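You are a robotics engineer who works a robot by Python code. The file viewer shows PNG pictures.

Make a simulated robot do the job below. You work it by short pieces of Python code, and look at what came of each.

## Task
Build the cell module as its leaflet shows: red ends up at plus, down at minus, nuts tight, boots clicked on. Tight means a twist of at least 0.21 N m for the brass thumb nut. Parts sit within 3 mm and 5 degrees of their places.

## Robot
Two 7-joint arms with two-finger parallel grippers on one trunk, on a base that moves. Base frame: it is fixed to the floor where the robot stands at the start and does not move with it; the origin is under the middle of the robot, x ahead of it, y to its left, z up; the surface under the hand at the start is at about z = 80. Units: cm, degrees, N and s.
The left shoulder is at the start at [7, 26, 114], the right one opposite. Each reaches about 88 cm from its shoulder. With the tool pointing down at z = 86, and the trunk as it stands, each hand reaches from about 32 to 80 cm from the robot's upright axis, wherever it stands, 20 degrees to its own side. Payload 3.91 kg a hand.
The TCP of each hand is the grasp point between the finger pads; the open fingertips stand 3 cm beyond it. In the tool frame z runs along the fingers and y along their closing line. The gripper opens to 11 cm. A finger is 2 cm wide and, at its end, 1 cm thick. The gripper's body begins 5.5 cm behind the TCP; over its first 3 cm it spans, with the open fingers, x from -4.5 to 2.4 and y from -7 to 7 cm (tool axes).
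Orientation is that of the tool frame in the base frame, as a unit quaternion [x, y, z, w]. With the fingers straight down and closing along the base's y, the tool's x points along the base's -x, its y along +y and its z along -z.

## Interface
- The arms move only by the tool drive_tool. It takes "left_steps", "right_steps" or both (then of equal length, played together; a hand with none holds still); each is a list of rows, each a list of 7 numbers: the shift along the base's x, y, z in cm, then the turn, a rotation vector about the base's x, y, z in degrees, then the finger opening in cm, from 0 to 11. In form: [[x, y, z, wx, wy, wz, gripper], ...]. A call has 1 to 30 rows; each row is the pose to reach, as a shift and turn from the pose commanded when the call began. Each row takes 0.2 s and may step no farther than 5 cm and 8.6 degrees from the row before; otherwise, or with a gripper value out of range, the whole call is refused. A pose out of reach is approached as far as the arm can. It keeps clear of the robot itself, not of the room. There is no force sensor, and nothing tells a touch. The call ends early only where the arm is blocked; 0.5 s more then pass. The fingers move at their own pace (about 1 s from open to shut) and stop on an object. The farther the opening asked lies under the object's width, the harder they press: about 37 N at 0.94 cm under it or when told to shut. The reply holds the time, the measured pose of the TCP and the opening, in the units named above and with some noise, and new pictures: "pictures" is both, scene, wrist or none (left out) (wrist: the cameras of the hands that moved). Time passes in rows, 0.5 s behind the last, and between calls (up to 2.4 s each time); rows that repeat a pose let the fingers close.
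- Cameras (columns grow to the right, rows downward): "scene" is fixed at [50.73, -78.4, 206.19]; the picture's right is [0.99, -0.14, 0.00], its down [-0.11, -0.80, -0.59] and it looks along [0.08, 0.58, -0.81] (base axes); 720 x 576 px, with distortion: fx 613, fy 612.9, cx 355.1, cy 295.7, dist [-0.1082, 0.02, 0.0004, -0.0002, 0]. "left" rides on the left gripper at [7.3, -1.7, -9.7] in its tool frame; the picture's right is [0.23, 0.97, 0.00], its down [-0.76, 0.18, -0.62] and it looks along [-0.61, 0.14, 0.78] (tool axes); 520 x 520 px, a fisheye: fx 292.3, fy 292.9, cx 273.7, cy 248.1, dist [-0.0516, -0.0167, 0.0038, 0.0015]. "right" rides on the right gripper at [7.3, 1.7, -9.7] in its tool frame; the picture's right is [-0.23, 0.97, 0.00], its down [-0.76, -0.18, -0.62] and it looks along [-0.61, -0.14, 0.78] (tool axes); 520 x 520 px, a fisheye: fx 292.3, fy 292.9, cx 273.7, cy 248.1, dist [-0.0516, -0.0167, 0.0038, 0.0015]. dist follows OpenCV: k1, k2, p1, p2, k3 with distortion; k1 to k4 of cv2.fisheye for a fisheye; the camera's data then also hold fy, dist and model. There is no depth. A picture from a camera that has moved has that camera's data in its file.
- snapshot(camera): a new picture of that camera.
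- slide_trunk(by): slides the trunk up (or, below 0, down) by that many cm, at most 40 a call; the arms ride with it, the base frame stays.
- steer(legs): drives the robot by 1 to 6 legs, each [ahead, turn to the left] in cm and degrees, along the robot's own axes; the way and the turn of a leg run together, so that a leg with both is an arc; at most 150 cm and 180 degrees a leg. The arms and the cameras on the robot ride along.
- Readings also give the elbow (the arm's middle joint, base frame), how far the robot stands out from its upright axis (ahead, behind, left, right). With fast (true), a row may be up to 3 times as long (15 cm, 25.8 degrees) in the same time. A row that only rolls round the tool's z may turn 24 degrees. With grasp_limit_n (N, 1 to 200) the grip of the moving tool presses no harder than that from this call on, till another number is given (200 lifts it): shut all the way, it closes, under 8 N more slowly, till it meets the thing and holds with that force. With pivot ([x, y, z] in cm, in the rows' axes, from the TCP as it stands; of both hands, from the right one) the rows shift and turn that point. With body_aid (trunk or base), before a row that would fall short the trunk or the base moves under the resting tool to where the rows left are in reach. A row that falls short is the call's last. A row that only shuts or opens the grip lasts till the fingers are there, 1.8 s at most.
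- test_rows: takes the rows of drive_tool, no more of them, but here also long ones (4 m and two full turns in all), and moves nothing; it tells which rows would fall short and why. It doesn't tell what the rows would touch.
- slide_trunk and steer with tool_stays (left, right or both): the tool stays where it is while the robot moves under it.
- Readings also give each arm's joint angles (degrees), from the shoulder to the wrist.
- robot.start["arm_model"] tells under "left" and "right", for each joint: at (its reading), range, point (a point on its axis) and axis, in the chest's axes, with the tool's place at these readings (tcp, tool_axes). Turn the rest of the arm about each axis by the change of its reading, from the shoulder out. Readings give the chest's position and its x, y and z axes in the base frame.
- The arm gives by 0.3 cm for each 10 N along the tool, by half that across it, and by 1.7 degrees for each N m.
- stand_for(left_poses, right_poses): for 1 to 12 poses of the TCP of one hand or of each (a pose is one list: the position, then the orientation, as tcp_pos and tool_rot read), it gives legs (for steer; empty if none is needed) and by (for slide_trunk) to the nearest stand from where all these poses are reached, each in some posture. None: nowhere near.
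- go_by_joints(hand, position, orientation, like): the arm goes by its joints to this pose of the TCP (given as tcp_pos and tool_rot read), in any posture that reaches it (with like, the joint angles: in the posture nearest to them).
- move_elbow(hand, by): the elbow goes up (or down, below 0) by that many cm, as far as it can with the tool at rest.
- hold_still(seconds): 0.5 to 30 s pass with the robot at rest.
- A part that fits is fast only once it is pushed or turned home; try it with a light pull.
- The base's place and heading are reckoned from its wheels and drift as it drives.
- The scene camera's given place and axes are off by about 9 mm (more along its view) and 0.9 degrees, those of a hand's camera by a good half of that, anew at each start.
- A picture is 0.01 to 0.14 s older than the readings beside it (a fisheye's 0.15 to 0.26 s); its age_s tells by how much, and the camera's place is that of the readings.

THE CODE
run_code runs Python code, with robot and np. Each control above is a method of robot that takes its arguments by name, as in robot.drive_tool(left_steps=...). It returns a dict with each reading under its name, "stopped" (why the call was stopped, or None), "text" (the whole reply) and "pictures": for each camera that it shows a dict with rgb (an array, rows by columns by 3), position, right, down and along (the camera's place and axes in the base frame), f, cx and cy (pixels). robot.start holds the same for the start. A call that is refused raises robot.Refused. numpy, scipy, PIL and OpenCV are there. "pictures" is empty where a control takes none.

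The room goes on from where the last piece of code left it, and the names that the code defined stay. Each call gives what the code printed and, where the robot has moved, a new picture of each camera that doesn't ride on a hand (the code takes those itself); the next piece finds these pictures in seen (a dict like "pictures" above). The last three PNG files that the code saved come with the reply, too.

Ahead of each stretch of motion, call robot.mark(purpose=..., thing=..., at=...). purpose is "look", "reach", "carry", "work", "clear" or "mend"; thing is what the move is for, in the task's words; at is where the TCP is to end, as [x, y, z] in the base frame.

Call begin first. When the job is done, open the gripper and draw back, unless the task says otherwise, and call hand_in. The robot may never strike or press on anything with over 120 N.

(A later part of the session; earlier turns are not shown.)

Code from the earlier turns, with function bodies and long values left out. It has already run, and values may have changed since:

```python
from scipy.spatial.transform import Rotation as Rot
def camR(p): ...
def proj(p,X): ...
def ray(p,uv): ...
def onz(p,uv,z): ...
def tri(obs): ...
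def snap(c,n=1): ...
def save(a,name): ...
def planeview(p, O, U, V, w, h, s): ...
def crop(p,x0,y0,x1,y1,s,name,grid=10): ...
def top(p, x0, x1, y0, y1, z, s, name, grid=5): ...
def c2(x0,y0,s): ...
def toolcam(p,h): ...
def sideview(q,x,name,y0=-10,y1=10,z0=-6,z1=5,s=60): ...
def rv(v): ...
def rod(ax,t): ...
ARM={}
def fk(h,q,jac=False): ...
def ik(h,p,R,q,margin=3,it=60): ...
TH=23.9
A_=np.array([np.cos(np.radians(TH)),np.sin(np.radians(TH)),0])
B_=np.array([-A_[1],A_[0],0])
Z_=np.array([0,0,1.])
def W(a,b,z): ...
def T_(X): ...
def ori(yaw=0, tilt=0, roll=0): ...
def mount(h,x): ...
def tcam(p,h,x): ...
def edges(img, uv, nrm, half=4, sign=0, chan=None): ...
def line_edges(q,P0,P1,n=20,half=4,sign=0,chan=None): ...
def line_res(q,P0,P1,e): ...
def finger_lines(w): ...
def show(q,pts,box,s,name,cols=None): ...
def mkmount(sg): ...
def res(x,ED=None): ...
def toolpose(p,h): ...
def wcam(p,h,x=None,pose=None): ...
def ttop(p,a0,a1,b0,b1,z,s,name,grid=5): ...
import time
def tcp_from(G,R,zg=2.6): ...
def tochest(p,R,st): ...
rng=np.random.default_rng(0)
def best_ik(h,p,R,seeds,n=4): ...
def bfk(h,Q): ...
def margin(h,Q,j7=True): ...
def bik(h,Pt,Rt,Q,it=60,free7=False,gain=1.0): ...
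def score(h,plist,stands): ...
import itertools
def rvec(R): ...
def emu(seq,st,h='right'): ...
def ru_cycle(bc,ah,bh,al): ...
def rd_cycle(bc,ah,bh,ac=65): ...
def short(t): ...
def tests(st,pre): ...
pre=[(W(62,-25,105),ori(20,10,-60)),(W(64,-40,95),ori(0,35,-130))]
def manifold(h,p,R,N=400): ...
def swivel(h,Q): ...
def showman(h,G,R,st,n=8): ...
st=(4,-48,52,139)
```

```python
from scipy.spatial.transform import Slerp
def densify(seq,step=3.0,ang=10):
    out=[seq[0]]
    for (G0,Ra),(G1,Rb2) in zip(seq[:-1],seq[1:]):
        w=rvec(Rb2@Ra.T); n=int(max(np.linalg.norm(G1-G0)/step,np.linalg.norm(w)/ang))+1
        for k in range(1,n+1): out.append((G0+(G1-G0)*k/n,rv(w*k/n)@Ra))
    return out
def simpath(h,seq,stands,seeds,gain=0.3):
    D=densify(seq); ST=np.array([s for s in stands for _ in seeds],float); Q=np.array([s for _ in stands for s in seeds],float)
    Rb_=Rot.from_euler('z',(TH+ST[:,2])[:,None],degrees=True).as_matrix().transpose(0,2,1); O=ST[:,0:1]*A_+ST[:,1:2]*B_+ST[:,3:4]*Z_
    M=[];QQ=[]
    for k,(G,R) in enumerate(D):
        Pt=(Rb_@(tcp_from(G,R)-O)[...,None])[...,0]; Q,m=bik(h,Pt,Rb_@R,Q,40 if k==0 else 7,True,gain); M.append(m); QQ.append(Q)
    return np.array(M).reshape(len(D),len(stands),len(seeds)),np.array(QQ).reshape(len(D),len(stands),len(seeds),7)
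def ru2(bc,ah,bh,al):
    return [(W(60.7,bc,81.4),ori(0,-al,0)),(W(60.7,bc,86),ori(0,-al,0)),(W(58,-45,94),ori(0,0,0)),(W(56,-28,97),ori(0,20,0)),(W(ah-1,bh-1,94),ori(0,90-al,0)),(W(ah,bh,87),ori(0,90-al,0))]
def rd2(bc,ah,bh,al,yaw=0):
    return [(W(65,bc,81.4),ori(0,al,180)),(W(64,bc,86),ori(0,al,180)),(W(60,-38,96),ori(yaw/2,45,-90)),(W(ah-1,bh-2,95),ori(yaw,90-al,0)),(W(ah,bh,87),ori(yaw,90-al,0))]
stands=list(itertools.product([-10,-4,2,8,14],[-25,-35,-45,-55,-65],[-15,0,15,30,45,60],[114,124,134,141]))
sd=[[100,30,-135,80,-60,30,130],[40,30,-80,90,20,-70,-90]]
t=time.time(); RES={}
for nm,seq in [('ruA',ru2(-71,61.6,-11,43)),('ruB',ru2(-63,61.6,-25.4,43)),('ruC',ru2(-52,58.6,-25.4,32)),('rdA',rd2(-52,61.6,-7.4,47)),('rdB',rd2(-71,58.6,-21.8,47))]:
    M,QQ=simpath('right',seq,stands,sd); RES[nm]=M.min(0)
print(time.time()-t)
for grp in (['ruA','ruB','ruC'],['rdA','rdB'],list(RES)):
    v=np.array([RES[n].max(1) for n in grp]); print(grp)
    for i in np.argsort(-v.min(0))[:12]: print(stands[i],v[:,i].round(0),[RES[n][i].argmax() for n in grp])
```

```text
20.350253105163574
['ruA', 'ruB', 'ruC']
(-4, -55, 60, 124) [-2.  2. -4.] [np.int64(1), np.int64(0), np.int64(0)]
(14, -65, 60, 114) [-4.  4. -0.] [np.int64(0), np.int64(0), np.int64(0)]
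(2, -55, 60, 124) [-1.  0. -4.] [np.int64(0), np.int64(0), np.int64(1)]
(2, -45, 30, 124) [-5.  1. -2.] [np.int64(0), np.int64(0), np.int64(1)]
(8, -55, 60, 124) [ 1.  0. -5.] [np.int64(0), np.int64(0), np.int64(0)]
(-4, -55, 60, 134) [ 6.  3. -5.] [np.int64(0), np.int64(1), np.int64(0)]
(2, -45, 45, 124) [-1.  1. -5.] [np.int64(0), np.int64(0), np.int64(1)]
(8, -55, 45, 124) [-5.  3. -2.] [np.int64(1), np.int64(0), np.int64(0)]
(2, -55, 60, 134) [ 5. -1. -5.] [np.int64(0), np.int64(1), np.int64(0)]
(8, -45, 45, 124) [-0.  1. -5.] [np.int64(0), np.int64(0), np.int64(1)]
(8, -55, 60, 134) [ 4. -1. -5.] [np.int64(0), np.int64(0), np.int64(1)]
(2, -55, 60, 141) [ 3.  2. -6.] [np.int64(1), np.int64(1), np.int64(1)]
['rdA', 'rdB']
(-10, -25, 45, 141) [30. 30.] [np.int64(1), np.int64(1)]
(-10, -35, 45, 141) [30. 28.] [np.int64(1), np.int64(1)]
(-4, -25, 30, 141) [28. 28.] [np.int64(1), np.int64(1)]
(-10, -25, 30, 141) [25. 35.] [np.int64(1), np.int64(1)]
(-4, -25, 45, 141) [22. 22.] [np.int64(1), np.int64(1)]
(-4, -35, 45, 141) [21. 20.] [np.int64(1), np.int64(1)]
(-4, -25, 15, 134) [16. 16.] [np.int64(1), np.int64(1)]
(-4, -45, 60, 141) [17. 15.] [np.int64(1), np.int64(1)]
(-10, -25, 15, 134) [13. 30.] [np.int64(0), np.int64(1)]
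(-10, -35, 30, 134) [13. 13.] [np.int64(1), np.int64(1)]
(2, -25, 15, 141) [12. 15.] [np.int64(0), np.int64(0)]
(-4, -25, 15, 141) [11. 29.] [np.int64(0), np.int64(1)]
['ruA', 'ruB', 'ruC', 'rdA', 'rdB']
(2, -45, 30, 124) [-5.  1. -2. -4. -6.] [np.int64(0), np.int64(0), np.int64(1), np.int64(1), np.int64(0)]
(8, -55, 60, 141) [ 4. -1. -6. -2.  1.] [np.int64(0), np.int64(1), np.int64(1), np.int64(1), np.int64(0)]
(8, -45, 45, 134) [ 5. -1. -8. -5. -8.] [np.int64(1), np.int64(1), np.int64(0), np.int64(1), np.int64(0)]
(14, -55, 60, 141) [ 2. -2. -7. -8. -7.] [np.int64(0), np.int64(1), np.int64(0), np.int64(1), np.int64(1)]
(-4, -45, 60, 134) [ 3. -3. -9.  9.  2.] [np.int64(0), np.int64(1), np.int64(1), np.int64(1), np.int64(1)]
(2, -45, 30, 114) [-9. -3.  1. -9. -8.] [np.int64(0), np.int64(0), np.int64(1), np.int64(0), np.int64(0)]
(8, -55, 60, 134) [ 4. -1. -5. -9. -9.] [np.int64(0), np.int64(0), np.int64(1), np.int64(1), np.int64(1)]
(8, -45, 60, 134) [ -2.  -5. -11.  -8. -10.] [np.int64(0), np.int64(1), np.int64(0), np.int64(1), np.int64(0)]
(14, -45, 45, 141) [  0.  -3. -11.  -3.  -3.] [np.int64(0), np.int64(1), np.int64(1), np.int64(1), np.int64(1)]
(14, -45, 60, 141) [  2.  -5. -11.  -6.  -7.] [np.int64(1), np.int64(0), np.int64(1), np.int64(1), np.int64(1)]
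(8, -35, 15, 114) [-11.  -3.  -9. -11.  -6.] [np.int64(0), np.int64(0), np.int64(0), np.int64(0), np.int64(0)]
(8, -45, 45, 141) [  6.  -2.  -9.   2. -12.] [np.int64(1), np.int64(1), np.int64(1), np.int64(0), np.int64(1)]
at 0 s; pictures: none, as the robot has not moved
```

```python
poses={'g0':(W(60.7,-52,81.4),ori(0,-33,0)),'g3':(W(60.7,-63,81.4),ori(0,-43,0)),'g5':(W(60.7,-71,81.4),ori(0,-43,0)),
'p1':(W(58.6,-11,87),ori(0,57,0)),'p1h':(W(55,-11,89.5),ori(0,57,0)),'p5':(W(55,-25.4,89.5),ori(0,57,0)),'p1f':(W(61.6,-11,87),ori(0,47,0)),'p5f':(W(55,-25.4,89.5),ori(0,47,0))}
names=list(poses); pl=[poses[n] for n in names]; print(names)
SE=np.array([[137,13,-131,70,-70,51,133],[60,40,-30,80,0,-60,0],[-20,40,30,80,0,0,0],[45,10,-80,100,-40,-90,100.]])
OUT={}
for h,sg in (('right',-1),('left',1)):
    stands=[]
    for sa,sb,hd,z in itertools.product([15,22,29,36,43],[-95,-82,-70,-58,-46,-34,-22],[-90,-60,-30,0,30,60,90],[114,126,138]):
        c,s=np.cos(np.radians(hd)),np.sin(np.radians(hd)); a0=sa-7*c+sg*26*s; b0=sb-7*s-sg*26*c
        if a0<=16.5: stands.append((round(a0),round(b0),hd,z))
    t=time.time(); Q,m=score(h,pl,stands); print(h,len(stands),time.time()-t); OUT[h]=(stands,Q,m)
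    mm=m.max(2)
    for i in np.argsort(-mm.min(1))[:14]: print(stands[i],mm[i].round(0))
    i=np.argmax(mm.min(1))
    for k,n in enumerate(names): print(n,Q[i,k,m[i,k].argmax()].round(0))
```

```text
['g0', 'g3', 'g5', 'p1', 'p1h', 'p5', 'p1f', 'p5f']
right 273 5.5158140659332275
(-11, -65, 90, 126) [23. 28. 24. 25. 16. 16. 32. 15.]
(-4, -65, 90, 138) [21. 29. 22. 33. 24. 14. 39. 15.]
(-4, -77, 90, 126) [25. 24. 20. 31. 28. 11. 27. 11.]
(-4, -51, 60, 138) [22. 10. 14. 30. 23. 11. 37. 15.]
(3, -39, 30, 138) [16.  8.  9. 17. 18. 11. 20. 15.]
(3, -65, 90, 138) [24. 21. 41. 24. 13.  8. 28.  6.]
(-4, -65, 90, 126) [19. 15. 14. 16. 13.  8. 19.  6.]
(3, -53, 90, 138) [14. 36. 26. 13.  8.  7. 19.  5.]
(3, -51, 60, 138) [26. 23. 22. 23. 13.  5. 28.  6.]
(-4, -65, 90, 114) [19. 22. 22. 13.  8.  5. 16.  5.]
(10, -39, 30, 138) [23. 16. 13. 15. 13.  4. 19.  6.]
(3, -39, 60, 138) [25. 20. 25. 11.  4. 10. 19.  7.]
(10, -27, 60, 138) [23. 23. 24.  8.  4. 13.  8. 10.]
(-4, -63, 60, 126) [20. 12. 12. 26. 23.  4. 26.  6.]
g0 [  52.   86. -124.   51.  -38.   66.  157.]
g3 [-25.  81. -68.  38.   3.  87. 178.]
g5 [-37.  74. -59.  29.  -5.  91. 164.]
p1 [ 35.  40. -43.  60.  59. -87.  48.]
p1h [ 45.  -0.  39.  67.  68. -15. -28.]
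p5 [ 31.  -7.  47. 103.  65. -27. -46.]
p1f [ 34.  36. -18.  57.  52. -80.  36.]
p5f [ 45.  -8.  61. 104.  65. -28. -62.]
left 273 5.23860239982605
(10, -77, -30, 126) [17. 18. 19. 22. 19. 21. 18. 17.]
(10, -77, -30, 138) [23. 17. 15. 22. 20. 18. 31. 26.]
(10, -89, -30, 126) [12. 13. 16. 20. 15. 20. 24. 15.]
(3, -65, -60, 138) [25. 23. 22. 12. 11. 12. 13. 14.]
(3, -53, -60, 138) [26. 20. 12. 15. 14. 10. 17. 11.]
(3, -65, -60, 126) [23. 22. 23. 13. 13. 10. 13. 16.]
(-4, -65, -60, 126) [17. 12.  9. 14. 14. 18. 14. 17.]
(-4, -51, -90, 138) [53. 31. 23. 19. 21. 11.  9. 13.]
(-4, -65, -60, 138) [22.  8.  9. 14. 12. 17. 14. 17.]
(-11, -51, -90, 126) [22. 27. 22. 11. 14.  7.  9. 13.]
(10, -65, -30, 126) [22. 19. 18. 25. 22. 10. 20.  6.]
(10, -77, -30, 114) [ 6. 13. 17. 14. 10. 13. 10.  7.]
(15, -84, 0, 114) [10.  6.  8. 42. 26. 20. 43. 21.]
(-4, -63, -90, 126) [20. 13. 21. 12. 13.  6.  5.  9.]
g0 [  85.   61. -127.   89.  -67.   26.  144.]
g3 [  83.   43. -129.   78.  -66.   42.  150.]
g5 [  83.   34. -128.   74.  -63.   46.  157.]
p1 [-42.  27.  88.  76. -62.  -1.  32.]
p1h [-47.  24.  91.  82. -64.   2.  36.]
p5 [-45.   9.  82. 115. -58. -11.  50.]
p1f [-42.  34.  84.  76. -66. -10.  39.]
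p5f [-49.  16.  80. 118. -64. -17.  62.]
at 0 s; pictures: none, as the robot has not moved
```

```python
poses={'g0':(W(60.7,-52,81.4),ori(0,-35,0)),'g3':(W(60.7,-63,81.4),ori(0,-42,0)),'g5':(W(60.7,-71,81.4),ori(0,-42,0)),
'p1':(W(58.6,-11,87),ori(0,55,0)),'p1h':(W(56,-11,89.5),ori(0,55,0)),'p5':(W(56,-25.4,89.5),ori(0,55,0)),'p1f':(W(61.6,-11,87),ori(0,48,0)),'p5f':(W(56,-25.4,89.5),ori(0,48,0)),
'RDg0':(W(65,-52,85),ori(0,47,180)),'RDg5':(W(65,-71,85),ori(0,47,180)),'RDp0':(W(61.6,-7.4,87),ori(0,43,0)),'RDp4':(W(56,-21.8,89.5),ori(0,43,0))}
names=list(poses); pl=[poses[n] for n in names]; print(names)
stands=list(itertools.product([-6,-3,0,3,6],[-34,-40,-46,-52],[30,38,46,54,62],[134,138,142]))
Q,m=score('right',pl,stands); mm=m.max(2)
for i in np.argsort(-mm.min(1))[:12]: print(stands[i],mm[i].round(0))
st=stands[np.argmax(mm.min(1))]
for n in names: print(n); showman('right',*poses[n],st)
```

```text
25. 19. 12. 31. 15. 34. 25. 36. 18.]
(3, -40, 54, 142) [24. 18. 18. 23. 14. 12. 27. 12. 33. 19. 31. 15.]
(0, -46, 54, 142) [21. 12. 14. 30. 25. 13. 36. 17. 39. 18. 33. 20.]
(-3, -46, 62, 138) [23. 17. 22. 23. 16. 12. 29. 14. 38. 27. 34. 16.]
(6, -34, 38, 142) [22. 12. 15. 25. 15. 13. 29. 13. 41. 31. 31. 16.]
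(3, -40, 46, 142) [22. 12. 14. 26. 20. 12. 32. 15. 41. 17. 32. 17.]
(-3, -52, 62, 138) [22. 16. 17. 30. 24. 12. 35. 15. 40. 24. 38. 17.]
(3, -40, 38, 142) [15. 12. 12. 23. 24. 14. 26. 18. 44. 42. 19. 21.]
(0, -40, 54, 138) [23. 15. 14. 19. 12. 12. 25. 12. 37. 21. 30. 14.]
(3, -46, 46, 142) [22. 11. 12. 23. 25. 13. 26. 16. 32. 31. 18. 19.]
(-6, -46, 62, 134) [20. 11. 17. 24. 15. 11. 27. 14. 34. 28. 33. 14.]
g0
    -178 [  28.   26.   35.   23.   72. -104.  -58.] 11.0
    -158 [  24.   25.   32.   30.   68. -110.  -52.] 5.0
    -138 [  17.   22.   36.   46.   47. -114.  -31.] 1.0
    -118 [  21.   27.   75.   30.  -68. -110.   63.] 5.0
     -95 [  21.   32.   69.   23.  -73. -104.   69.] 11.0
     -56 [ 22.  37.  57.  14. -75. -92.  73.] 9.0
      -6 [ 26.  42.  38.   3. -73. -75.  73.] 1.0
      31 [  47.   54. -109.   44.  -52.   46.  145.] 32.0
      51 [ 42.  47. -94.  24. -72.  43. 123.] 12.0
     145 [ 33.  28.  43.  14.  75. -93. -62.] 9.0
     168 [  30.   27.   38.   19.   74. -100.  -60.] 10.0
g3
    -179 [  18.   33.   44.   22.   49. -107.  -47.] 8.0
    -156 [  14.   31.   46.   32.   40. -111.  -38.] 4.0
    -136 [  12.   31.   75.   33.  -38. -112.   27.] 3.0
    -111 [  12.   36.   75.   22.  -49. -107.   39.] 8.0
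     -90 [  13.   39.   72.   17.  -52. -103.   41.] 12.0
     -69 [  19.   49. -128.    7.   52.   84. -138.] 5.0
     -48 [ 14.  43.  66.   8. -52. -96.  43.] 6.0
       4 [  29.   53. -144.   23.   49.   72. -142.] 3.0
      34 [  43.   57. -146.   42.   13.   66. -174.] 1.0
      54 [  37.   52. -121.   27.  -45.   70.  137.] 25.0
      75 [  35.   49. -121.   20.  -50.   73.  132.] 18.0
     100 [  33.   46. -123.   14.  -52.   78.  129.] 12.0
     135 [  31.   43. -125.    8.  -52.   83.  129.] 6.0
     160 [  21.   35.   45.   17.   52. -103.  -50.] 12.0
g5
    -168 [   9.   35.   55.   27.   31. -106.  -38.] 9.0
    -146 [   5.   33.   72.   34.  -15. -109.    2.] 6.0
    -123 [   5.   39.   76.   23.  -36. -104.   20.] 11.0
    -100 [  10.   50. -117.    3.   38.   88. -157.] 1.0
     -78 [  11.   52. -121.    7.   40.   85. -155.] 5.0
     -50 [  13.   54. -124.   12.   41.   81. -155.] 10.0
     -28 [  16.   55. -128.   15.   40.   79. -156.] 13.0
      -4 [  19.   56. -132.   21.   37.   76. -159.] 15.0
      24 [  28.   60. -137.   33.   19.   71. -175.] 10.0
      45 [  28.   56. -121.   27.  -30.   73.  143.] 25.0
      65 [  26.   53. -119.   20.  -38.   76.  136.] 18.0
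      85 [  25.   51. -120.   16.  -40.   79.  134.] 14.0
     106 [  24.   50. -120.   12.  -40.   81.  133.] 10.0
     132 [ 15.  40.  55.  12.  41. -98. -47.] 10.0
     154 [  14.   39.   54.   16.   40. -101.  -46.] 14.0
p1
    -165 [ 42. -15.   7.  17.  63.  -8.  23.] 8.0
    -144 [ 40. -12. -16.  17.  63. -27.  35.] 11.0
    -123 [ 38. -10. -28.  20.  62. -37.  41.] 13.0
    -102 [ 37.  -7. -39.  23.  60. -47.  47.] 16.0
     -74 [ 37.  -2. -53.  30.  56. -60.  57.] 21.0
     -54 [ 37.   3. -64.  35.  50. -69.  67.] 26.0
     -33 [ 39.   9. -73.  43.  36. -78.  84.] 32.0
     -13 [ 44.  14. -77.  49.   2. -83. 118.] 32.0
       8 [ 50.  11. -82.  43. -35. -79. 153.] 34.0
      28 [ 54.   7. -92.  36. -49. -70. 171.] 30.0
      48 [  57.    3. -102.   30.  -56.  -61. -179.] 26.0
      70 [  58.   -1. -113.   25.  -60.  -50. -171.] 22.0
     100 [  59.   -6. -128.   20.  -62.  -36. -162.] 17.0
     121 [  58.   -8. -140.   17.  -63.  -26. -156.] 7.0
     145 [ 61. -22. 146.  42. -38.  22. -98.] 1.0
p1h
    -140 [ 35. -23.  19.  42.  62.  -1.   0.] 0.0
    -120 [ 34. -15.  -9.  36.  71. -23.  17.] 8.0
     -95 [ 34.  -9. -35.  34.  72. -45.  31.] 12.0
     -73 [ 35.  -3. -53.  36.  70. -62.  43.] 14.0
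     -51 [ 37.   3. -67.  41.  64. -75.  55.] 20.0
     -30 [ 40.   9. -78.  50.  48. -86.  75.] 29.0
      -9 [ 45.  15. -75.  58. -15. -91. 131.] 24.0
      12 [ 52.  10. -80.  47. -56. -83. 171.] 28.0
      34 [  57.    5.  -93.   39.  -67.  -70. -172.] 17.0
      55 [  61.    1. -108.   35.  -71.  -57. -161.] 13.0
      76 [  63.   -4. -127.   34.  -72.  -40. -151.] 12.0
p5
    -125 [  9. -23.  13.  85.  58. -15. -14.] 0.0
    -104 [  8. -10.  -8.  81.  74. -27.  -4.] 10.0
     -24 [  26.   22.  -45.   79.  -84. -111. -178.] 0.0
      -3 [  39.   34.  -91.   90.   18. -102.  117.] 13.0
p1f
    -173 [ 47. -23.  65.  42.  39.  14. -28.] 0.0
    -152 [ 42. -15.  25.  30.  57.  -7.   3.] 8.0
    -127 [ 39.  -9.  -6.  27.  59. -30.  24.] 14.0
    -104 [ 37.  -5. -24.  30.  57. -44.  35.] 18.0
     -84 [ 37.  -0. -37.  34.  53. -55.  46.] 23.0
     -62 [ 37.   5. -50.  40.  45. -66.  61.] 28.0
     -41 [ 38.  12. -60.  46.  28. -75.  81.] 35.0
     -20 [ 43.  16. -67.  50.  -5. -78. 115.] 37.0
       1 [ 50.  15. -76.  44. -35. -72. 147.] 38.0
      22 [ 56.  12. -88.  37. -48. -63. 165.] 35.0
      43 [  59.    8. -101.   32.  -54.  -52.  178.] 30.0
      66 [  62.    4. -117.   29.  -58.  -39. -171.] 26.0
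      86 [  63.   -0. -134.   27.  -59.  -25. -160.] 13.0
     140 [ 66. -20. 143.  47. -23.  20. -93.] 3.0
p5f
    -124 [ 11. -21.  12.  87.  63. -25. -19.] 2.0
    -104 [ 10.  -9.  -8.  84.  77. -36.  -9.] 7.0
     -28 [  25.   25.  -41.   85.  -76. -104.  170.] 8.0
      -8 [  38.   34.  -93.   90.   51. -101.   87.] 14.0
      72 [  74.    8. -145.   84.  -77.  -36. -110.] 2.0
RDg0
    -170 [ 13. -23.  80. 102.  -2. -37. 156.] 0.0
    -148 [ -2. -17.  56. 102.  11. -38. 171.] 6.0
    -120 [ -16.   -3.   30.  101.   26.  -42. -171.] 20.0
     -98 [ -23.   11.   11.  100.   37.  -46. -156.] 34.0
     -76 [ -25.   26.   -7.  100.   46.  -52. -140.] 38.0
     -55 [ -22.   39.  -24.   99.   52.  -59. -125.] 32.0
     -33 [ -13.   52.  -48.   99.   53.  -66. -105.] 31.0
     -12 [  6.  62. -78. 100.  43. -73. -78.] 41.0
       8 [  35.   64. -111.  102.   12.  -77.  -36.] 36.0
      30 [  56.   55. -134.  101.  -33.  -75.   18.] 13.0
     129 [ 54.  -7. 146. 100. -35. -45. 115.] 1.0
     157 [ 38. -20. 118. 101. -21. -40. 134.] 3.0
RDg5
    -175 [  -4.  -10.   94.   97.  -34.  -39. -177.] 13.0
    -154 [ -18.   -8.   73.   98.  -22.  -35. -163.] 15.0
    -131 [ -32.   -0.   52.   99.   -8.  -32. -148.] 23.0
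    -109 [ -42.   11.   34.   99.    6.  -32. -134.] 24.0
     -83 [ -50.   28.   13.   98.   22.  -34. -117.] 16.0
     -49 [-51.  50. -16.  97.  40. -42. -95.] 15.0
     -29 [138. 117. 139.  96.  49. -49. -81.] 8.0
      -9 [165. 110.  97.  95.  56. -56. -67.] 5.0
      14 [  26.   67. -140.   94.   59.  -65.  -47.] 7.0
     127 [ 30.   6. 146.  95. -57. -58. 143.] 1.0
     147 [ 21.  -2. 130.  95. -52. -51. 157.] 17.0
     168 [  8.  -8. 111.  96. -43. -43. 172.] 15.0
RDp0
    -178 [ 50.  -8. -24.   7.  42. -42.  52.] 5.0
    -150 [ 48.  -7. -26.  12.  42. -45.  51.] 10.0
    -124 [ 46.  -5. -30.  16.  41. -49.  53.] 14.0
     -99 [ 44.  -3. -35.  21.  39. -55.  57.] 19.0
     -76 [ 43.   0. -42.  27.  33. -61.  65.] 23.0
     -55 [ 43.   5. -50.  33.  22. -67.  78.] 28.0
     -30 [ 46.   9. -59.  37.  -2. -71. 105.] 32.0
      -9 [ 51.  10. -67.  33. -22. -67. 128.] 31.0
      12 [ 55.   8. -75.  27. -33. -61. 141.] 25.0
      32 [ 57.   5. -82.  22. -38. -55. 148.] 20.0
      53 [ 58.   3. -86.  17. -41. -51. 152.] 15.0
      75 [ 59.   1. -90.  14. -42. -47. 154.] 12.0
      99 [ 59.  -1. -92.  10. -42. -44. 155.] 8.0
     119 [ 57. -12.  77.  14.  42.  28. -26.] 11.0
     140 [ 65. -16. 144.  34. -20.  29. -98.] 3.0
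     165 [ 51.  -8. -23.   3.  40. -41.  53.] 1.0
RDp4
    -129 [ 18. -23.  16.  82.  64. -26. -21.] 0.0
    -107 [ 16. -11.  -5.  78.  77. -40. -11.] 7.0
     -28 [ 28.  25. -43.  83. -61. -97. 155.] 18.0
      44 [  67.   18. -117.   77.  -83.  -48. -132.] 1.0
      72 [  78.    8. -146.   81.  -68.  -30. -119.] 1.0
at 0 s; pictures: none, as the robot has not moved
```

```python
def pick_q(h,G,R,st,like):
    Q=manifold(h,*tochest(tcp_from(G,R),R,st)); 
    Q[:,6]=np.where(np.abs(Q[:,6]-like[6])>180,Q[:,6]+360*np.sign(like[6]-Q[:,6]),Q[:,6])
    return Q[np.argmin(np.linalg.norm(Q-like,axis=1)-1.0*np.minimum(margin(h,Q).min(1),25))]
def jseq(h,q0,q1,st,n):
    Rb_=rv([0,0,TH+st[2]]); out=[]
    for k in range(1,n+1):
        p,R,_=fk(h,q0+(q1-q0)*k/n); R=Rb_@R; out.append((Rb_@p+W(st[0],st[1],st[3])+2.6*R[:,2],R))
    return out
st=(1,-45,52,140)
qa=pick_q('right',W(63,-52,88),ori(0,47,180),st,np.array([6,62,-78,100,43,-73,-78.])); print(qa)
qm=np.array([60,35,-85,70,-20,-40,30.])
pre=jseq('right',ARM['right']['q0'],qm,st,4)+jseq('right',qm,qa,st,4)
for G,R in pre: print(T_(G).round(0),R[:,2].round(2))
print(short(emu(pre,st)['text']))
def rd3(bc,ah,bh,ac=65):
    return [(W(ac-2,bc,86),ori(0,47,180)),(W(ac,bc,81.4),ori(0,47,180)),(W(ac-1,bc,85),ori(0,47,180)),(W(58,-40,91),ori(0,45,-100)),(W(54,-28,91),ori(0,43,-30)),(W(54,bh-2,90),ori(0,43,0)),(W(ah,bh,89.5),ori(0,43,0)),(W(ah,bh,87),ori(0,43,0)),(W(ah-4,bh,91),ori(0,43,0))]
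def ru3(bc,ah,bh,al):
    return [(W(56,-35,93),ori(0,20,0)),(W(60,-48,90),ori(0,-15,0)),(W(60.7,bc,86),ori(0,-al,0)),(W(60.7,bc,81.4),ori(0,-al,0)),(W(60.7,bc,86),ori(0,-al,0)),(W(58,-48,90),ori(0,-15,0)),(W(54,-35,91),ori(0,20,0)),(W(54,bh-2,90),ori(0,90-al,0)),(W(ah,bh,89.5),ori(0,90-al,0)),(W(ah,bh,87),ori(0,90-al,0)),(W(ah-4,bh,90),ori(0,90-al,0))]
for nm,seq in [('rd',pre+rd3(-52,61.6,-7.4)),('rd',pre+rd3(-71,58.6,-21.8)),('ru',pre+rd3(-71,58.6,-21.8)[3:]+ru3(-71,61.6,-11,42)),('ru',pre+rd3(-71,58.6,-21.8)[3:]+ru3(-52,58.6,-25.4,35))]:
    try: print('  ',nm,short(emu(seq,st)['text']))
    except robot.Refused as e: print('  ',nm,e)
```

```text
[   4.1207386    59.33553133  -77.80315017  109.98941653   76.29774422  -70.55293041 -118.54942945]
[ 58.  -5. 126.] [-0.07  0.18 -0.98]
[ 60.   1. 115.] [-0.16  0.43 -0.89]
[ 65.   2. 105.] [-0.06  0.65 -0.76]
[72. -6. 96.] [ 0.27  0.68 -0.68]
[ 70. -13.  91.] [ 0.35  0.72 -0.6 ]
[ 69. -24.  89.] [ 0.47  0.67 -0.58]
[ 66. -37.  87.] [ 0.6   0.52 -0.61]
[ 63. -52.  88.] [ 0.67  0.3  -0.68]
every row is in reach
   rd every row is in reach
   rd row 13, 14, 15, 17 (row 13: the arm would meet the robot's body; short by 5.3 cm and 30.0 degrees; another posture of the arm reaches the last pose
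   ru row 16, 17, 18, 19, 20, 21 (row 16: the arm would meet the robot's body; short by 8.3 cm and 20.0 degrees; another posture of the arm reaches the last pose
   ru row 16, 17, 18, 19, 20, 21 (row 16: the arm would meet the robot's body; short by 8.3 cm and 20.0 degrees; another posture of the arm reaches the last pose
at 0 s; pictures: scene
```

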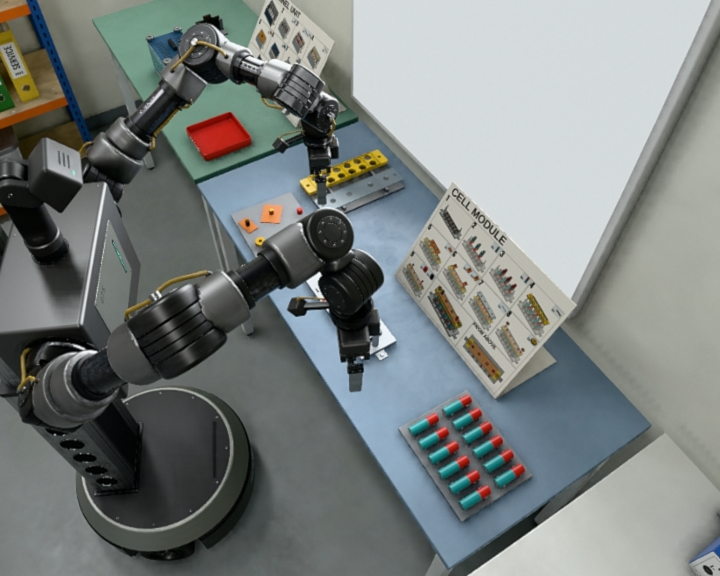

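```python
def follow(h,seq,st,q,verbose=True,gain=0.0):
    q=np.array(q,float); out=[]
    for i in range(len(seq)):
        D=densify([seq[i-1],seq[i]],1.5,4)[1:] if i else [seq[0]]
        worst=99
        for G,R in D:
            q,e=ik(h,*tochest(tcp_from(G,R),R,st),q,0.3,15); worst=min(worst,margin(h,q).min() if e<0.2 else -e)
        out.append((q.copy(),worst))
        if verbose: print(i,T_(seq[i][0]).round(0),q.round(0),round(worst,1),swivel(h,q[None]).round(0),fk(h,q)[2][3].round(0))
    return out
s0=jseq('right',ARM['right']['q0'],ARM['right']['q0'],st,1)
_=follow('right',s0+pre+rd3(-71,58.6,-21.8),st,ARM['right']['q0'])
_=follow('right',s0+pre+rd3(-52,61.6,-7.4),st,ARM['right']['q0'])
```

```text
0 [ 55. -14. 140.] [ 137.   13. -131.   70.  -84.   51.  133.] 0.3 [60.] [ 34. -32.  26.]
1 [ 58.  -5. 126.] [ 122.   17. -130.   73.  -58.   34.  113.] 2.7 [52.] [ 39. -35.  18.]
2 [ 60.   1. 115.] [ 108.   20. -131.   74.  -34.   14.   95.] 15.8 [47.] [ 42. -37.   9.]
3 [ 65.   2. 105.] [  96.   22. -136.   73.  -16.   -8.   81.] 10.6 [46.] [ 43. -38.   1.]
4 [72. -6. 96.] [  86.   23. -144.   71.  -13.  -30.   78.] 2.7 [52.] [ 42. -39.  -5.]
5 [ 70. -13.  91.] [  80.   28. -147.   80.   -2.  -48.   51.] 0.3 [48.] [ 40. -42.  -8.]
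6 [ 69. -24.  89.] [  74.   36. -147.   91.    8.  -64.   20.] 0.3 [42.] [ 37. -47. -11.]
7 [ 66. -37.  87.] [  67.   47. -147.  102.   24.  -76.  -16.] 0.3 [32.] [ 31. -53. -13.]
8 [ 63. -52.  88.] [  54.   58. -147.  112.   59.  -81.  -69.] 0.3 [21.] [ 23. -57. -15.]
9 [ 63. -71.  86.] [  32.   69. -147.   99.   72.  -60.  -66.] 0.3 [15.] [ 13. -61. -14.]
10 [ 65. -71.  81.] [  31.   65. -143.   89.   55.  -59.  -49.] 1.0 [17.] [ 14. -60. -16.]
11 [ 64. -71.  85.] [  33.   69. -146.   97.   66.  -60.  -60.] 0.7 [15.] [ 13. -61. -14.]
12 [ 58. -40.  91.] [  -8.    5.  -14.  115.   84.  -52. -123.] 0.3 [-91.] [  5. -28. -38.]
13 [ 54. -28.  91.] [  3. -15. -10. 104.  82. -39. -61.] 0.3 [-106.] [ 12. -16. -36.]
14 [ 54. -24.  90.] [  7. -19.  -7.  95.  77. -35. -26.] 2.2 [-110.] [ 14. -13. -35.]
15 [ 59. -22.  90.] [ 13. -16.  -4.  86.  73. -38. -22.] 4.7 [-110.] [ 18. -15. -35.]
16 [ 59. -22.  87.] [ 12. -16.  -3.  82.  68. -37. -15.] 7.1 [-110.] [ 18. -16. -35.]
17 [ 55. -22.  91.] [ 10. -20.  -7.  92.  79. -35. -27.] 3.3 [-111.] [ 16. -13. -34.]
0 [ 55. -14. 140.] [ 137.   13. -131.   70.  -84.   51.  133.] 0.3 [60.] [ 34. -32.  26.]
1 [ 58.  -5. 126.] [ 122.   17. -130.   73.  -58.   34.  113.] 2.7 [52.] [ 39. -35.  18.]
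2 [ 60.   1. 115.] [ 108.   20. -131.   74.  -34.   14.   95.] 15.8 [47.] [ 42. -37.   9.]
3 [ 65.   2. 105.] [  96.   22. -136.   73.  -16.   -8.   81.] 10.6 [46.] [ 43. -38.   1.]
4 [72. -6. 96.] [  86.   23. -144.   71.  -13.  -30.   78.] 2.7 [52.] [ 42. -39.  -5.]
5 [ 70. -13.  91.] [  80.   28. -147.   80.   -2.  -48.   51.] 0.3 [48.] [ 40. -42.  -8.]
6 [ 69. -24.  89.] [  74.   36. -147.   91.    8.  -64.   20.] 0.3 [42.] [ 37. -47. -11.]
7 [ 66. -37.  87.] [  67.   47. -147.  102.   24.  -76.  -16.] 0.3 [32.] [ 31. -53. -13.]
8 [ 63. -52.  88.] [  54.   58. -147.  112.   59.  -81.  -69.] 0.3 [21.] [ 23. -57. -15.]
9 [ 63. -52.  86.] [  48.   59. -137.  108.   53.  -79.  -66.] 5.3 [17.] [ 21. -57. -16.]
10 [ 65. -52.  81.] [  35.   60. -117.   97.   32.  -72.  -56.] 17.6 [9.] [ 18. -57. -18.]
11 [ 64. -52.  85.] [  42.   62. -126.  105.   44.  -76.  -64.] 20.6 [12.] [ 19. -58. -16.]
12 [ 58. -40.  91.] [  62.   42. -147.  116.   72. -100.    1.] 0.3 [28.] [ 31. -50. -16.]
13 [ 54. -28.  91.] [  59.   27. -133.  104.   84. -113.   50.] 0.3 [22.] [ 36. -41. -20.]
14 [54. -9. 90.] [ 38.   2. -73.  58.  74. -88.  40.] 0.3 [-41.] [ 31. -24. -29.]
15 [62. -7. 90.] [ 38.   1. -52.  49.  51. -73.  46.] 14.0 [-59.] [ 32. -24. -29.]
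16 [62. -7. 87.] [ 38.  -1. -49.  43.  47. -67.  50.] 21.6 [-63.] [ 32. -23. -29.]
17 [58. -7. 91.] [ 39.   1. -62.  54.  63. -81.  41.] 20.7 [-51.] [ 32. -24. -29.]
at 0 s; pictures: none, as the robot has not moved
```

```python
def bori(yaw,tilt,roll):
    return Rot.from_euler('ZYZ',np.stack([TH+yaw,180-tilt,roll],-1),degrees=True).as_matrix()
print(np.abs(bori(np.array([10.]),np.array([30.]),np.array([-70.]))[0]-ori(10,30,-70)).max())
def bstep(h,Pt,Rt,Q,n=2):
    for i in range(n):
        p,R,pts,J=bfk(h,Q)
        e=np.concatenate([Pt-p,20*Rot.from_matrix(Rt@R.transpose(0,2,1)).as_rotvec()],1); nn=np.linalg.norm(e,axis=1)
        e*=np.minimum(1,8/(nn+1e-9))[:,None]
        Q=Q+np.degrees((J.transpose(0,2,1)@np.linalg.solve(J@J.transpose(0,2,1)+0.2*np.eye(6),e[...,None]))[...,0])
    return Q,nn
def runkeys(h,keys,ns,ST,Q0,init=0):
    # keys: list of (N,6) a,b,z,yaw,tilt,roll
    Rb_=Rot.from_euler('z',(TH+ST[:,2])[:,None],degrees=True).as_matrix().transpose(0,2,1); O=ST[:,0:1]*A_+ST[:,1:2]*B_+ST[:,3:4]*Z_
    def tg(k):
        R=bori(k[:,3],k[:,4],k[:,5]); G=k[:,0:1]*A_+k[:,1:2]*B_+k[:,2:3]*Z_
        return (Rb_@(G-2.6*R[:,:,2]-O)[...,None])[...,0],Rb_@R
    Q=Q0
    if init: Q,e=bstep(h,*tg(keys[0]),Q,init)
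    mg=np.full(len(Q),99.); trav=np.zeros(len(Q)); sw=np.full(len(Q),99.); KQ=[Q]
    for k0,k1,n in zip(keys[:-1],keys[1:],ns):
        for s in range(1,n+1):
            Qn,e=bstep(h,*tg(k0+(k1-k0)*s/n),Q); trav+=np.linalg.norm(Qn-Q,axis=1); Q=Qn
            mg=np.minimum(mg,margin(h,Q).min(1)-20*np.maximum(e-0.3,0)); 
        sw=np.minimum(sw,np.where(Q[:,3]>50,swivel(h,Q),99)); KQ.append(Q)
    return mg,trav,sw,KQ
def K(N,*v): return np.stack([np.broadcast_to(np.asarray(x,float),(N,)) for x in v],1)
def evalall(X,verbose=False):
    N=len(X); ST=X[:,:4]; tot=[]
    # RD: reference posture at the mid via point, paths branch out from it
    v=X[:,4:9]; mid=K(N,v[:,0],v[:,1],96.5,v[:,2],v[:,3],-80); q0=K(N,40+X[:,9],40,-90-X[:,9]*1.5,95,X[:,10],-75,40-X[:,10])
    _,_,_,KQ=runkeys('right',[mid,mid],[1],ST,q0,14); qm=KQ[-1]
    for bc in (-52,-71):
        tot.append(runkeys('right',[mid,K(N,65,bc,86,0,47,-180),K(N,65,bc,81.4,0,47,-180)],[12,2],ST,qm))
    for ah,bh in ((61.6,-7.4),(58.6,-21.8)):
        tot.append(runkeys('right',[mid,K(N,ah,bh,94.5,v[:,4],43,0),K(N,ah,bh,87,v[:,4],43,0)],[10,3],ST,qm))
    v=X[:,11:16]; mid=K(N,v[:,0],v[:,1],96.5,v[:,2],v[:,3],0); q0=K(N,55+X[:,16],40,-105-X[:,16]*1.5,85,X[:,17],-30,130-X[:,17])
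    _,_,_,KQ=runkeys('right',[mid,mid],[1],ST,q0,14); qm=KQ[-1]
    for bc,al in ((-52,35),(-63,42),(-71,42)):
        tot.append(runkeys('right',[mid,K(N,60.7,bc,86,0,-al,0),K(N,60.7,bc,81.4,0,-al,0)],[12,2],ST,qm))
    for ah,bh,al in ((61.6,-11,48),(58.6,-11,55),(58.6,-25.4,55)):
        tot.append(runkeys('right',[mid,K(N,ah,bh,94.5,0,al-v[:,4],0),K(N,ah,bh,89,0,al,0),K(N,ah,bh,87,0,al,0)],[10,3,1],ST,qm))
    mg=np.array([t[0] for t in tot]); tr=np.array([t[1] for t in tot]); sw=np.array([t[2] for t in tot])
    if verbose:
        for t in tot: print(t[0][0].round(1),t[1][0].round(0),t[2][0].round(0),t[3][0][0].round(0),t[3][-1][0].round(0))
    return -np.log(np.exp(-np.clip(mg,-200,30)/3).sum(0))*3-0.03*tr.mean(0)-0.3*np.maximum(-45-sw.min(0),0)
mu=np.array([0,-44,48,139, 64,-36,0,35,0, 0,0, 62,-38,0,15,10, 0,-30.]); sg=np.array([5,8,12,3, 4,3,20,12,15, 20,35, 4,3,20,12,8, 20,30.])
lo=np.array([-20,-70,0,120, 56,-42,-60,0,-40, -60,-80, 56,-44,-60,-20,0, -60,-80]); hi=np.array([14,-20,90,141, 70,-30,60,60,40, 60,80, 68,-30,60,50,30, 60,80])
t=time.time(); C=np.diag(sg**2)
for g in range(28):
    X=np.clip(rng.multivariate_normal(mu,C,400),lo,hi); f=np.nan_to_num(evalall(X),nan=-999); o=np.argsort(-f)[:50]
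    d=X[o]-mu; C=0.6*C+0.4*d.T@d/50; mu=X[o].mean(0)
    if g%4==3: print(g,f[o[0]].round(1),mu.round(0),round(time.time()-t))
    if time.time()-t>100: break
evalall(mu[None],True)
```

```text
3.3306690738754696e-16
3 -51.1 [ -2. -51.  51. 137.  66. -36.  22.  41.  15.   7.   2.  61. -38.  20.  11.  11.   3. -43.] 9
7 -39.5 [ -6. -59.  63. 137.  66. -37.  36.  34.  24.  17.  10.  64. -38.  25.   7.  14.  -6. -49.] 17
11 -30.9 [ -8. -66.  80. 137.  67. -37.  34.  24.  29.  20.  -1.  66. -38.  24.   4.  15. -19. -50.] 24
15 -24.0 [ -6. -70.  89. 139.  68. -37.  34.  14.  36.  13. -12.  65. -37.  29.   1.  22. -46. -29.] 32
19 -23.4 [ -5. -70.  89. 140.  67. -37.  33.  11.  36.  20.  -5.  66. -39.  17.  -5.  24. -55. -33.] 39
23 -22.7 [ -5. -70.  89. 140.  67. -37.  32.  12.  36.  24.   6.  67. -41.  14.  -7.  24. -56. -45.] 47
27 -21.9 [ -5. -70.  89. 140.  68. -37.  18.  20.  37.  31.   9.  68. -43.   8.  -8.  24. -56. -71.] 54
35.4 103.0 4.0 [ 40.  87. -71.  90. -52. -21.  81.] [ 23.  70. -94.  89. -31. -63.  14.]
35.4 165.0 3.0 [ 40.  87. -71.  90. -52. -21.  81.] [   1.   72. -108.   91.   19.  -66.   -3.]
28.5 105.0 -11.0 [ 40.  87. -71.  90. -52. -21.  81.] [ 47.  42. -67.  40. -21. -36. 113.]
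30.5 102.0 -5.0 [ 40.  87. -71.  90. -52. -21.  81.] [ 34.  63. -74.  83. -19. -53. 132.]
-15.5 168.0 99.0 [  5.  78. -15.  59. -80.   2. 142.] [  26.   57. -101.   17.  -43.   74.  152.]
-8.8 202.0 99.0 [  5.  78. -15.  59. -80.   2. 142.] [  5.  56. -94.  10. -17.  88. 165.]
-7.7 218.0 99.0 [  5.  78. -15.  59. -80.   2. 142.] [ -9.  57. -83.  12.  -5.  87. 169.]
-2.1 196.0 99.0 [  5.  78. -15.  59. -80.   2. 142.] [ 51.  27. -51.  15. -11. -59. 116.]
-3.2 191.0 99.0 [  5.  78. -15.  59. -80.   2. 142.] [ 52.  20. -65.   8. -15. -59. 128.]
-16.7 155.0 -22.0 [  5.  78. -15.  59. -80.   2. 142.] [ 36.  45. -58.  64. -63. -81. 181.]
at 0 s; pictures: none, as the robot has not moved
```

```python
_margin=margin
def margin(h,Q,j7=False): return _margin(h,Q,j7)
def evalRU(X,verbose=False,h='right'):
    N=len(X); ST=X[:,:4]; tot=[]
    v=X[:,4:9]; mid=K(N,v[:,0],v[:,1],96.5,v[:,2],v[:,3],0); q0=K(N,70+X[:,9],X[:,11],-115-X[:,9]*1.5,85,X[:,10],-20,110-X[:,10])
    _,_,_,KQ=runkeys(h,[mid,mid],[1],ST,q0,14); qm=KQ[-1]
    for bc,al in ((-52,35),(-63,42),(-71,42)):
        tot.append(runkeys(h,[mid,K(N,60.7,bc,86,0,-al,0),K(N,60.7,bc,81.4,0,-al,0)],[12,3],ST,qm))
    for ah,bh,al in ((61.6,-11,48),(58.6,-11,55),(58.6,-25.4,55)):
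        tot.append(runkeys(h,[mid,K(N,ah,bh,94.5,0,al-v[:,4],0),K(N,ah,bh,89,0,al,0),K(N,ah,bh,87,0,al,0)],[10,4,1],ST,qm))
    mg=np.array([t[0] for t in tot]); tr=np.array([t[1] for t in tot]); sw=np.array([t[2] for t in tot])
    if verbose:
        for t in tot: print(t[0][0].round(1),t[1][0].round(0),t[2][0].round(0),t[3][0][0].round(0),t[3][-1][0].round(0))
    return -np.log(np.exp(-np.clip(mg,-200,30)/3).sum(0))*3-0.03*tr.mean(0)-0.3*np.maximum(-45-sw.min(0),0)
def cem(f,mu,sg,lo,hi,G=20,N=300,**kw):
    C=np.diag(np.array(sg,float)**2); mu=np.array(mu,float); best=(-1e9,None)
    for g in range(G):
        X=np.clip(rng.multivariate_normal(mu,C,N),lo,hi); v=np.nan_to_num(f(X,**kw),nan=-999); o=np.argsort(-v)[:N//10]
        d=X[o]-mu; C=0.6*C+0.4*d.T@d/len(o); mu=X[o].mean(0)
        if v[o[0]]>best[0]: best=(v[o[0]],X[o[0]].copy())
    return best
lo=np.array([-20,-90,-30,110, 54,-46,-60,-30,0, -60,-84,-10]); hi=np.array([15,-20,100,141, 68,-30,60,50,30, 60,80,100])
t=time.time()
for m0 in ([3,-45,50,139],[0,-62,80,128],[6,-38,30,130],[5,-52,55,122]):
    b=cem(evalRU,m0+[62,-38,0,5,10,10,-50,40],[3,5,8,4,4,3,20,15,8,20,25,15],lo,hi)
    print(b[0].round(1),b[1].round(0),round(time.time()-t)); evalRU(b[1][None],True)
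```

```text
1.4 [ -7. -62.  81. 138.  65. -34.  -3. -19.  14.  10. -61.  15.] 20
16.9 75.0 22.0 [  88.   67. -130.   51.  -60.   43.  163.] [  40.   66. -119.   39.  -23.   67.  168.]
15.7 126.0 99.0 [  88.   67. -130.   51.  -60.   43.  163.] [  14.   62. -106.   20.   -9.   85.  169.]
13.7 180.0 99.0 [  88.   67. -130.   51.  -60.   43.  163.] [ -1.  67. -96.  27.  -3.  81. 168.]
12.5 128.0 99.0 [  88.   67. -130.   51.  -60.   43.  163.] [  65.   17. -135.   18.  -55.  -12.  194.]
11.9 150.0 54.0 [  88.   67. -130.   51.  -60.   43.  163.] [  63.   13. -135.   18.  -60.  -20.  199.]
6.7 155.0 37.0 [  88.   67. -130.   51.  -60.   43.  163.] [  70.   35. -133.   72.  -74.  -44.  232.]
1.4 [ -7. -62.  81. 138.  63. -32.  -7. -19.  17.   6. -17.  29.] 39
20.8 77.0 21.0 [  87.   67. -125.   55.  -60.   39.  170.] [  39.   66. -119.   39.  -22.   66.  169.]
18.4 129.0 99.0 [  87.   67. -125.   55.  -60.   39.  170.] [  13.   63. -106.   21.   -8.   84.  170.]
15.2 189.0 99.0 [  87.   67. -125.   55.  -60.   39.  170.] [ -1.  65. -96.  24.  -6.  82. 165.]
12.4 117.0 99.0 [  87.   67. -125.   55.  -60.   39.  170.] [  65.   17. -135.   18.  -55.  -12.  195.]
12.3 138.0 52.0 [  87.   67. -125.   55.  -60.   39.  170.] [  62.   13. -135.   17.  -60.  -20.  199.]
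6.2 145.0 35.0 [  87.   67. -125.   55.  -60.   39.  170.] [  69.   34. -132.   72.  -74.  -44.  232.]
1.3 [ -7. -61.  78. 138.  62. -33.  -8. -21.  15.  10. -64.  26.] 57
20.1 73.0 99.0 [  87.   68. -123.   58.  -61.   38.  171.] [  43.   64. -121.   37.  -27.   67.  164.]
15.7 121.0 99.0 [  87.   68. -123.   58.  -61.   38.  171.] [  19.   61. -112.   19.  -13.   86.  166.]
12.9 157.0 99.0 [  87.   68. -123.   58.  -61.   38.  171.] [  2.  64. -99.  21.   5.  84. 175.]
12.4 121.0 99.0 [  87.   68. -123.   58.  -61.   38.  171.] [  64.   14. -135.   15.  -55.  -11.  192.]
12.5 140.0 54.0 [  87.   68. -123.   58.  -61.   38.  171.] [  63.   10. -134.   15.  -60.  -20.  197.]
6.0 141.0 37.0 [  87.   68. -123.   58.  -61.   38.  171.] [  70.   33. -132.   72.  -75.  -45.  230.]
0.9 [ -7. -60.  77. 139.  58. -38.  11. -22.  13.   3.  12.  25.] 76
16.7 83.0 27.0 [  91.   71. -128.   76.  -62.   30.  160.] [  44.   63. -123.   38.  -26.   66.  165.]
13.3 131.0 99.0 [  91.   71. -128.   76.  -62.   30.  160.] [  20.   59. -113.   18.  -12.   85.  167.]
10.4 162.0 99.0 [  91.   71. -128.   76.  -62.   30.  160.] [   6.   65. -103.   25.    1.   81.  171.]
13.0 134.0 99.0 [  91.   71. -128.   76.  -62.   30.  160.] [  64.   13. -134.   17.  -55.  -14.  193.]
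12.3 154.0 55.0 [  91.   71. -128.   76.  -62.   30.  160.] [  62.    9. -135.   16.  -60.  -21.  198.]
6.4 145.0 40.0 [  91.   71. -128.   76.  -62.   30.  160.] [  70.   30. -134.   72.  -74.  -45.  232.]
at 0 s; pictures: none, as the robot has not moved
```

```python
margin=_margin
def pick_best(h,G,R,st,like,w=0.15):
    p,Rr=tochest(tcp_from(G,R),R,st); N=150
    Q=np.array(like,float)+rng.normal(0,1,(N,7))*np.array([15,10,25,10,35,15,35])
    Q,m=bik(h,np.tile(p,(N,1)),np.tile(Rr,(N,1,1)),Q,25,False,gain=0.0)
    f=np.minimum(m,25)-w*np.linalg.norm(Q-like,axis=1); i=np.argmax(f); return Q[i],m[i]
def jpath(h,q0,q1,st,n=10):
    return [jseq(h,q0,q0,st,1)[0]]+jseq(h,q0,q1,st,n)
def report(st,verbose=False):
    out=[]
    for kind,bc,al,ah,bh in [('rd',-52,47,61.6,-7.4),('rd',-71,47,58.6,-21.8),('rd',-52,47,58.6,-21.8),('ru',-52,35,58.6,-11,),('ru',-59.5,35,58.6,-25.4),('ru',-63,42,61.6,-11),('ru',-71,42,61.6,-25.4)]:
        if kind=='rd': Rg=ori(0,al,180); ag=65; lg=[0,60,-70,95,35,-65,-75]; lp=[38,20,-60,65,-10,-82,112]
        else: Rg=ori(0,-al,0); ag=60.7; lg=[38,54,-118,32,-42,62,138]; lp=[40,22,-75,65,0,-88,120]
        Rp=ori(0,90-al,0)
        qg,m1=pick_best('right',W(ag,bc,81.4),Rg,st,lg); o1=follow('right',[(W(ag,bc,81.4),Rg),(W(ag,bc,87),Rg)],st,qg,False)
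        qp,m2=pick_best('right',W(ah,bh,87),Rp,st,lp); o2=follow('right',[(W(ah,bh,87),Rp),(W(ah,bh,89),Rp),(W(ah,bh,95.5),ori(0,30,0))],st,qp,False)
        out.append([min(o[1] for o in o1),min(o[1] for o in o2)])
        if verbose:
            print(kind,bc,bh,np.round(out[-1],1),qg.round(0),o1[-1][0].round(0),o2[-1][0].round(0),qp.round(0))
            ct=Rg.T@A_*(6 if kind=='rd' else -6)
            print('    G  ',' '.join(str(T_(G).round(0).astype(int)) for G,R in jpath('right',o1[-1][0],o2[-1][0],st,8)))
            print('    end',' '.join(str(T_(G+R@ct).round(0).astype(int)) for G,R in jpath('right',o1[-1][0],o2[-1][0],st,8)))
    return np.array(out)
report((1,-45,52,140),True)
for s in [(0,-48,55,140),(-2,-50,60,139),(3,-40,42,141),(-1,-44,50,138),(-3,-55,68,139)]: print(s,report(s).round(0).T)
```

```text
rd -52 -7.4 [28. 22.] [  6.  58. -77.  96.  46. -65. -88.] [  8.  63. -81. 107.  56. -71. -97.] [ 41.  10. -33.  69. -22. -93.  98.] [ 45.  10. -65.  53.  -9. -79. 111.]
    G   [ 65 -52  87] [ 66 -45  86] [ 67 -39  86] [ 67 -33  86] [ 68 -27  88] [ 67 -21  89] [ 66 -16  91] [ 64 -12  93] [62 -7 96]
    end [ 71 -52  87] [ 72 -47  86] [ 72 -42  85] [ 72 -36  84] [ 70 -31  84] [ 69 -25  85] [ 66 -19  86] [ 63 -13  87] [60 -7 90]
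rd -71 -21.8 [28.6 10.9] [-13.  69. -78.  89.  50. -47. -71.] [-15.  77. -79. 101.  55. -50. -75.] [  19.   21.  -26.  103.  -11. -104.   85.] [ 31.  30. -65.  90.  -9. -92. 117.]
    G   [ 65 -71  87] [ 64 -65  84] [ 63 -58  82] [ 62 -50  81] [ 61 -43  82] [ 60 -37  84] [ 60 -31  87] [ 59 -26  91] [ 59 -22  96]
    end [ 71 -71  87] [ 70 -66  83] [ 68 -61  80] [ 65 -55  79] [ 63 -48  79] [ 61 -41  80] [ 60 -34  82] [ 58 -27  85] [ 57 -22  90]
rd -52 -21.8 [28.  10.9] [  6.  58. -77.  96.  46. -65. -88.] [  8.  63. -80. 107.  56. -71. -97.] [  19.   20.  -26.  103.  -12. -104.   86.] [ 31.  30. -65.  90. -10. -92. 117.]
    G   [ 65 -52  87] [ 64 -46  86] [ 63 -41  86] [ 62 -37  87] [ 61 -32  88] [ 60 -29  90] [ 60 -26  92] [ 59 -24  94] [ 59 -22  96]
    end [ 71 -52  87] [ 70 -48  86] [ 68 -44  85] [ 66 -40  84] [ 64 -36  85] [ 61 -33  85] [ 60 -29  86] [ 58 -25  88] [ 57 -22  90]
ru -52 -11 [23.9 15.6] [  56.   51. -117.   49.  -54.   44.  143.] [  63.   60. -115.   63.  -60.   37.  144.] [ 33.  12. -35.  82. -12. -99.  90.] [ 45.  13. -84.  63.  -1. -90. 120.]
    G   [ 61 -52  87] [ 62 -43  83] [ 62 -32  81] [ 62 -22  82] [ 62 -13  85] [62 -8 89] [62 -6 92] [61 -7 95] [ 59 -11  96]
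    end [ 55 -52  87] [ 56 -44  82] [ 58 -34  78] [ 58 -23  78] [ 59 -14  80] [59 -8 83] [60 -6 87] [59 -7 89] [ 56 -11  90]
ru -59.5 -25.4 [25.8 10.7] [  52.   58. -118.   51.  -51.   44.  138.] [  60.   66. -116.   64.  -58.   38.  138.] [  16.   27.  -33.  109.    8. -104.   75.] [ 41.  33. -92.  91.  -1. -98. 130.]
    G   [ 61 -59  87] [ 61 -51  82] [ 61 -40  79] [ 61 -30  80] [ 60 -22  83] [ 60 -17  87] [ 61 -17  92] [ 61 -20  94] [ 59 -25  96]
    end [ 55 -59  87] [ 56 -53  81] [ 56 -43  76] [ 57 -32  75] [ 58 -23  78] [ 59 -18  82] [ 60 -17  86] [ 59 -20  89] [ 56 -25  90]
ru -63 -11 [16.6 18.6] [  46.   48. -130.   29.  -52.   69.  129.] [  55.   59. -121.   45.  -67.   53.  122.] [ 35.  13. -31.  78. -19. -96.  93.] [ 43.  16. -72.  62.  -5. -84. 114.]
    G   [ 61 -63  87] [ 61 -55  81] [ 62 -44  77] [ 62 -33  76] [ 62 -22  78] [ 62 -14  82] [63 -9 87] [63 -8 92] [ 62 -11  96]
    end [ 55 -63  87] [ 56 -57  80] [ 57 -47  75] [ 58 -35  72] [ 59 -24  73] [ 60 -15  77] [61 -9 82] [61 -8 86] [ 60 -11  90]
ru -71 -25.4 [13.9 13.5] [  38.   52. -133.   23.  -41.   75.  131.] [  50.   62. -128.   40.  -60.   62.  118.] [  15.   24.  -23.  106.   -3. -101.   76.] [ 34.  36. -76.  91.  -1. -91. 118.]
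    G   [ 61 -71  87] [ 59 -64  79] [ 57 -53  73] [ 56 -41  71] [ 56 -29  73] [ 57 -21  79] [ 59 -17  85] [ 62 -19  91] [ 62 -25  96]
    end [ 55 -71  87] [ 53 -66  79] [ 52 -56  71] [ 52 -44  67] [ 53 -31  68] [ 55 -22  73] [ 58 -18  80] [ 60 -20  86] [ 60 -25  90]
(0, -48, 55, 140) [[33. 29. 33. 24. 26. 18. 16.]
 [25. 12. 12. 17. 11. 21. 14.]]
(-2, -50, 60, 139) [[36. 30. 36. 23. 26. 19. 20.]
 [24. 11. 11. 17. 11. 20. 14.]]
(3, -40, 42, 141) [[31. 36. 31. 20. 20.  4.  1.]
 [23. 13. 13. 17. 13. 20. 15.]]
(-1, -44, 50, 138) [[35. 36. 35. 19. 19.  7.  6.]
 [22. 10. 10. 15. 10. 18. 13.]]
(-3, -55, 68, 139) [[36. 28. 36. 26. 28. 28. 25.]
 [27. 12. 12. 18. 11. 22. 14.]]
at 0 s; pictures: none, as the robot has not moved
```

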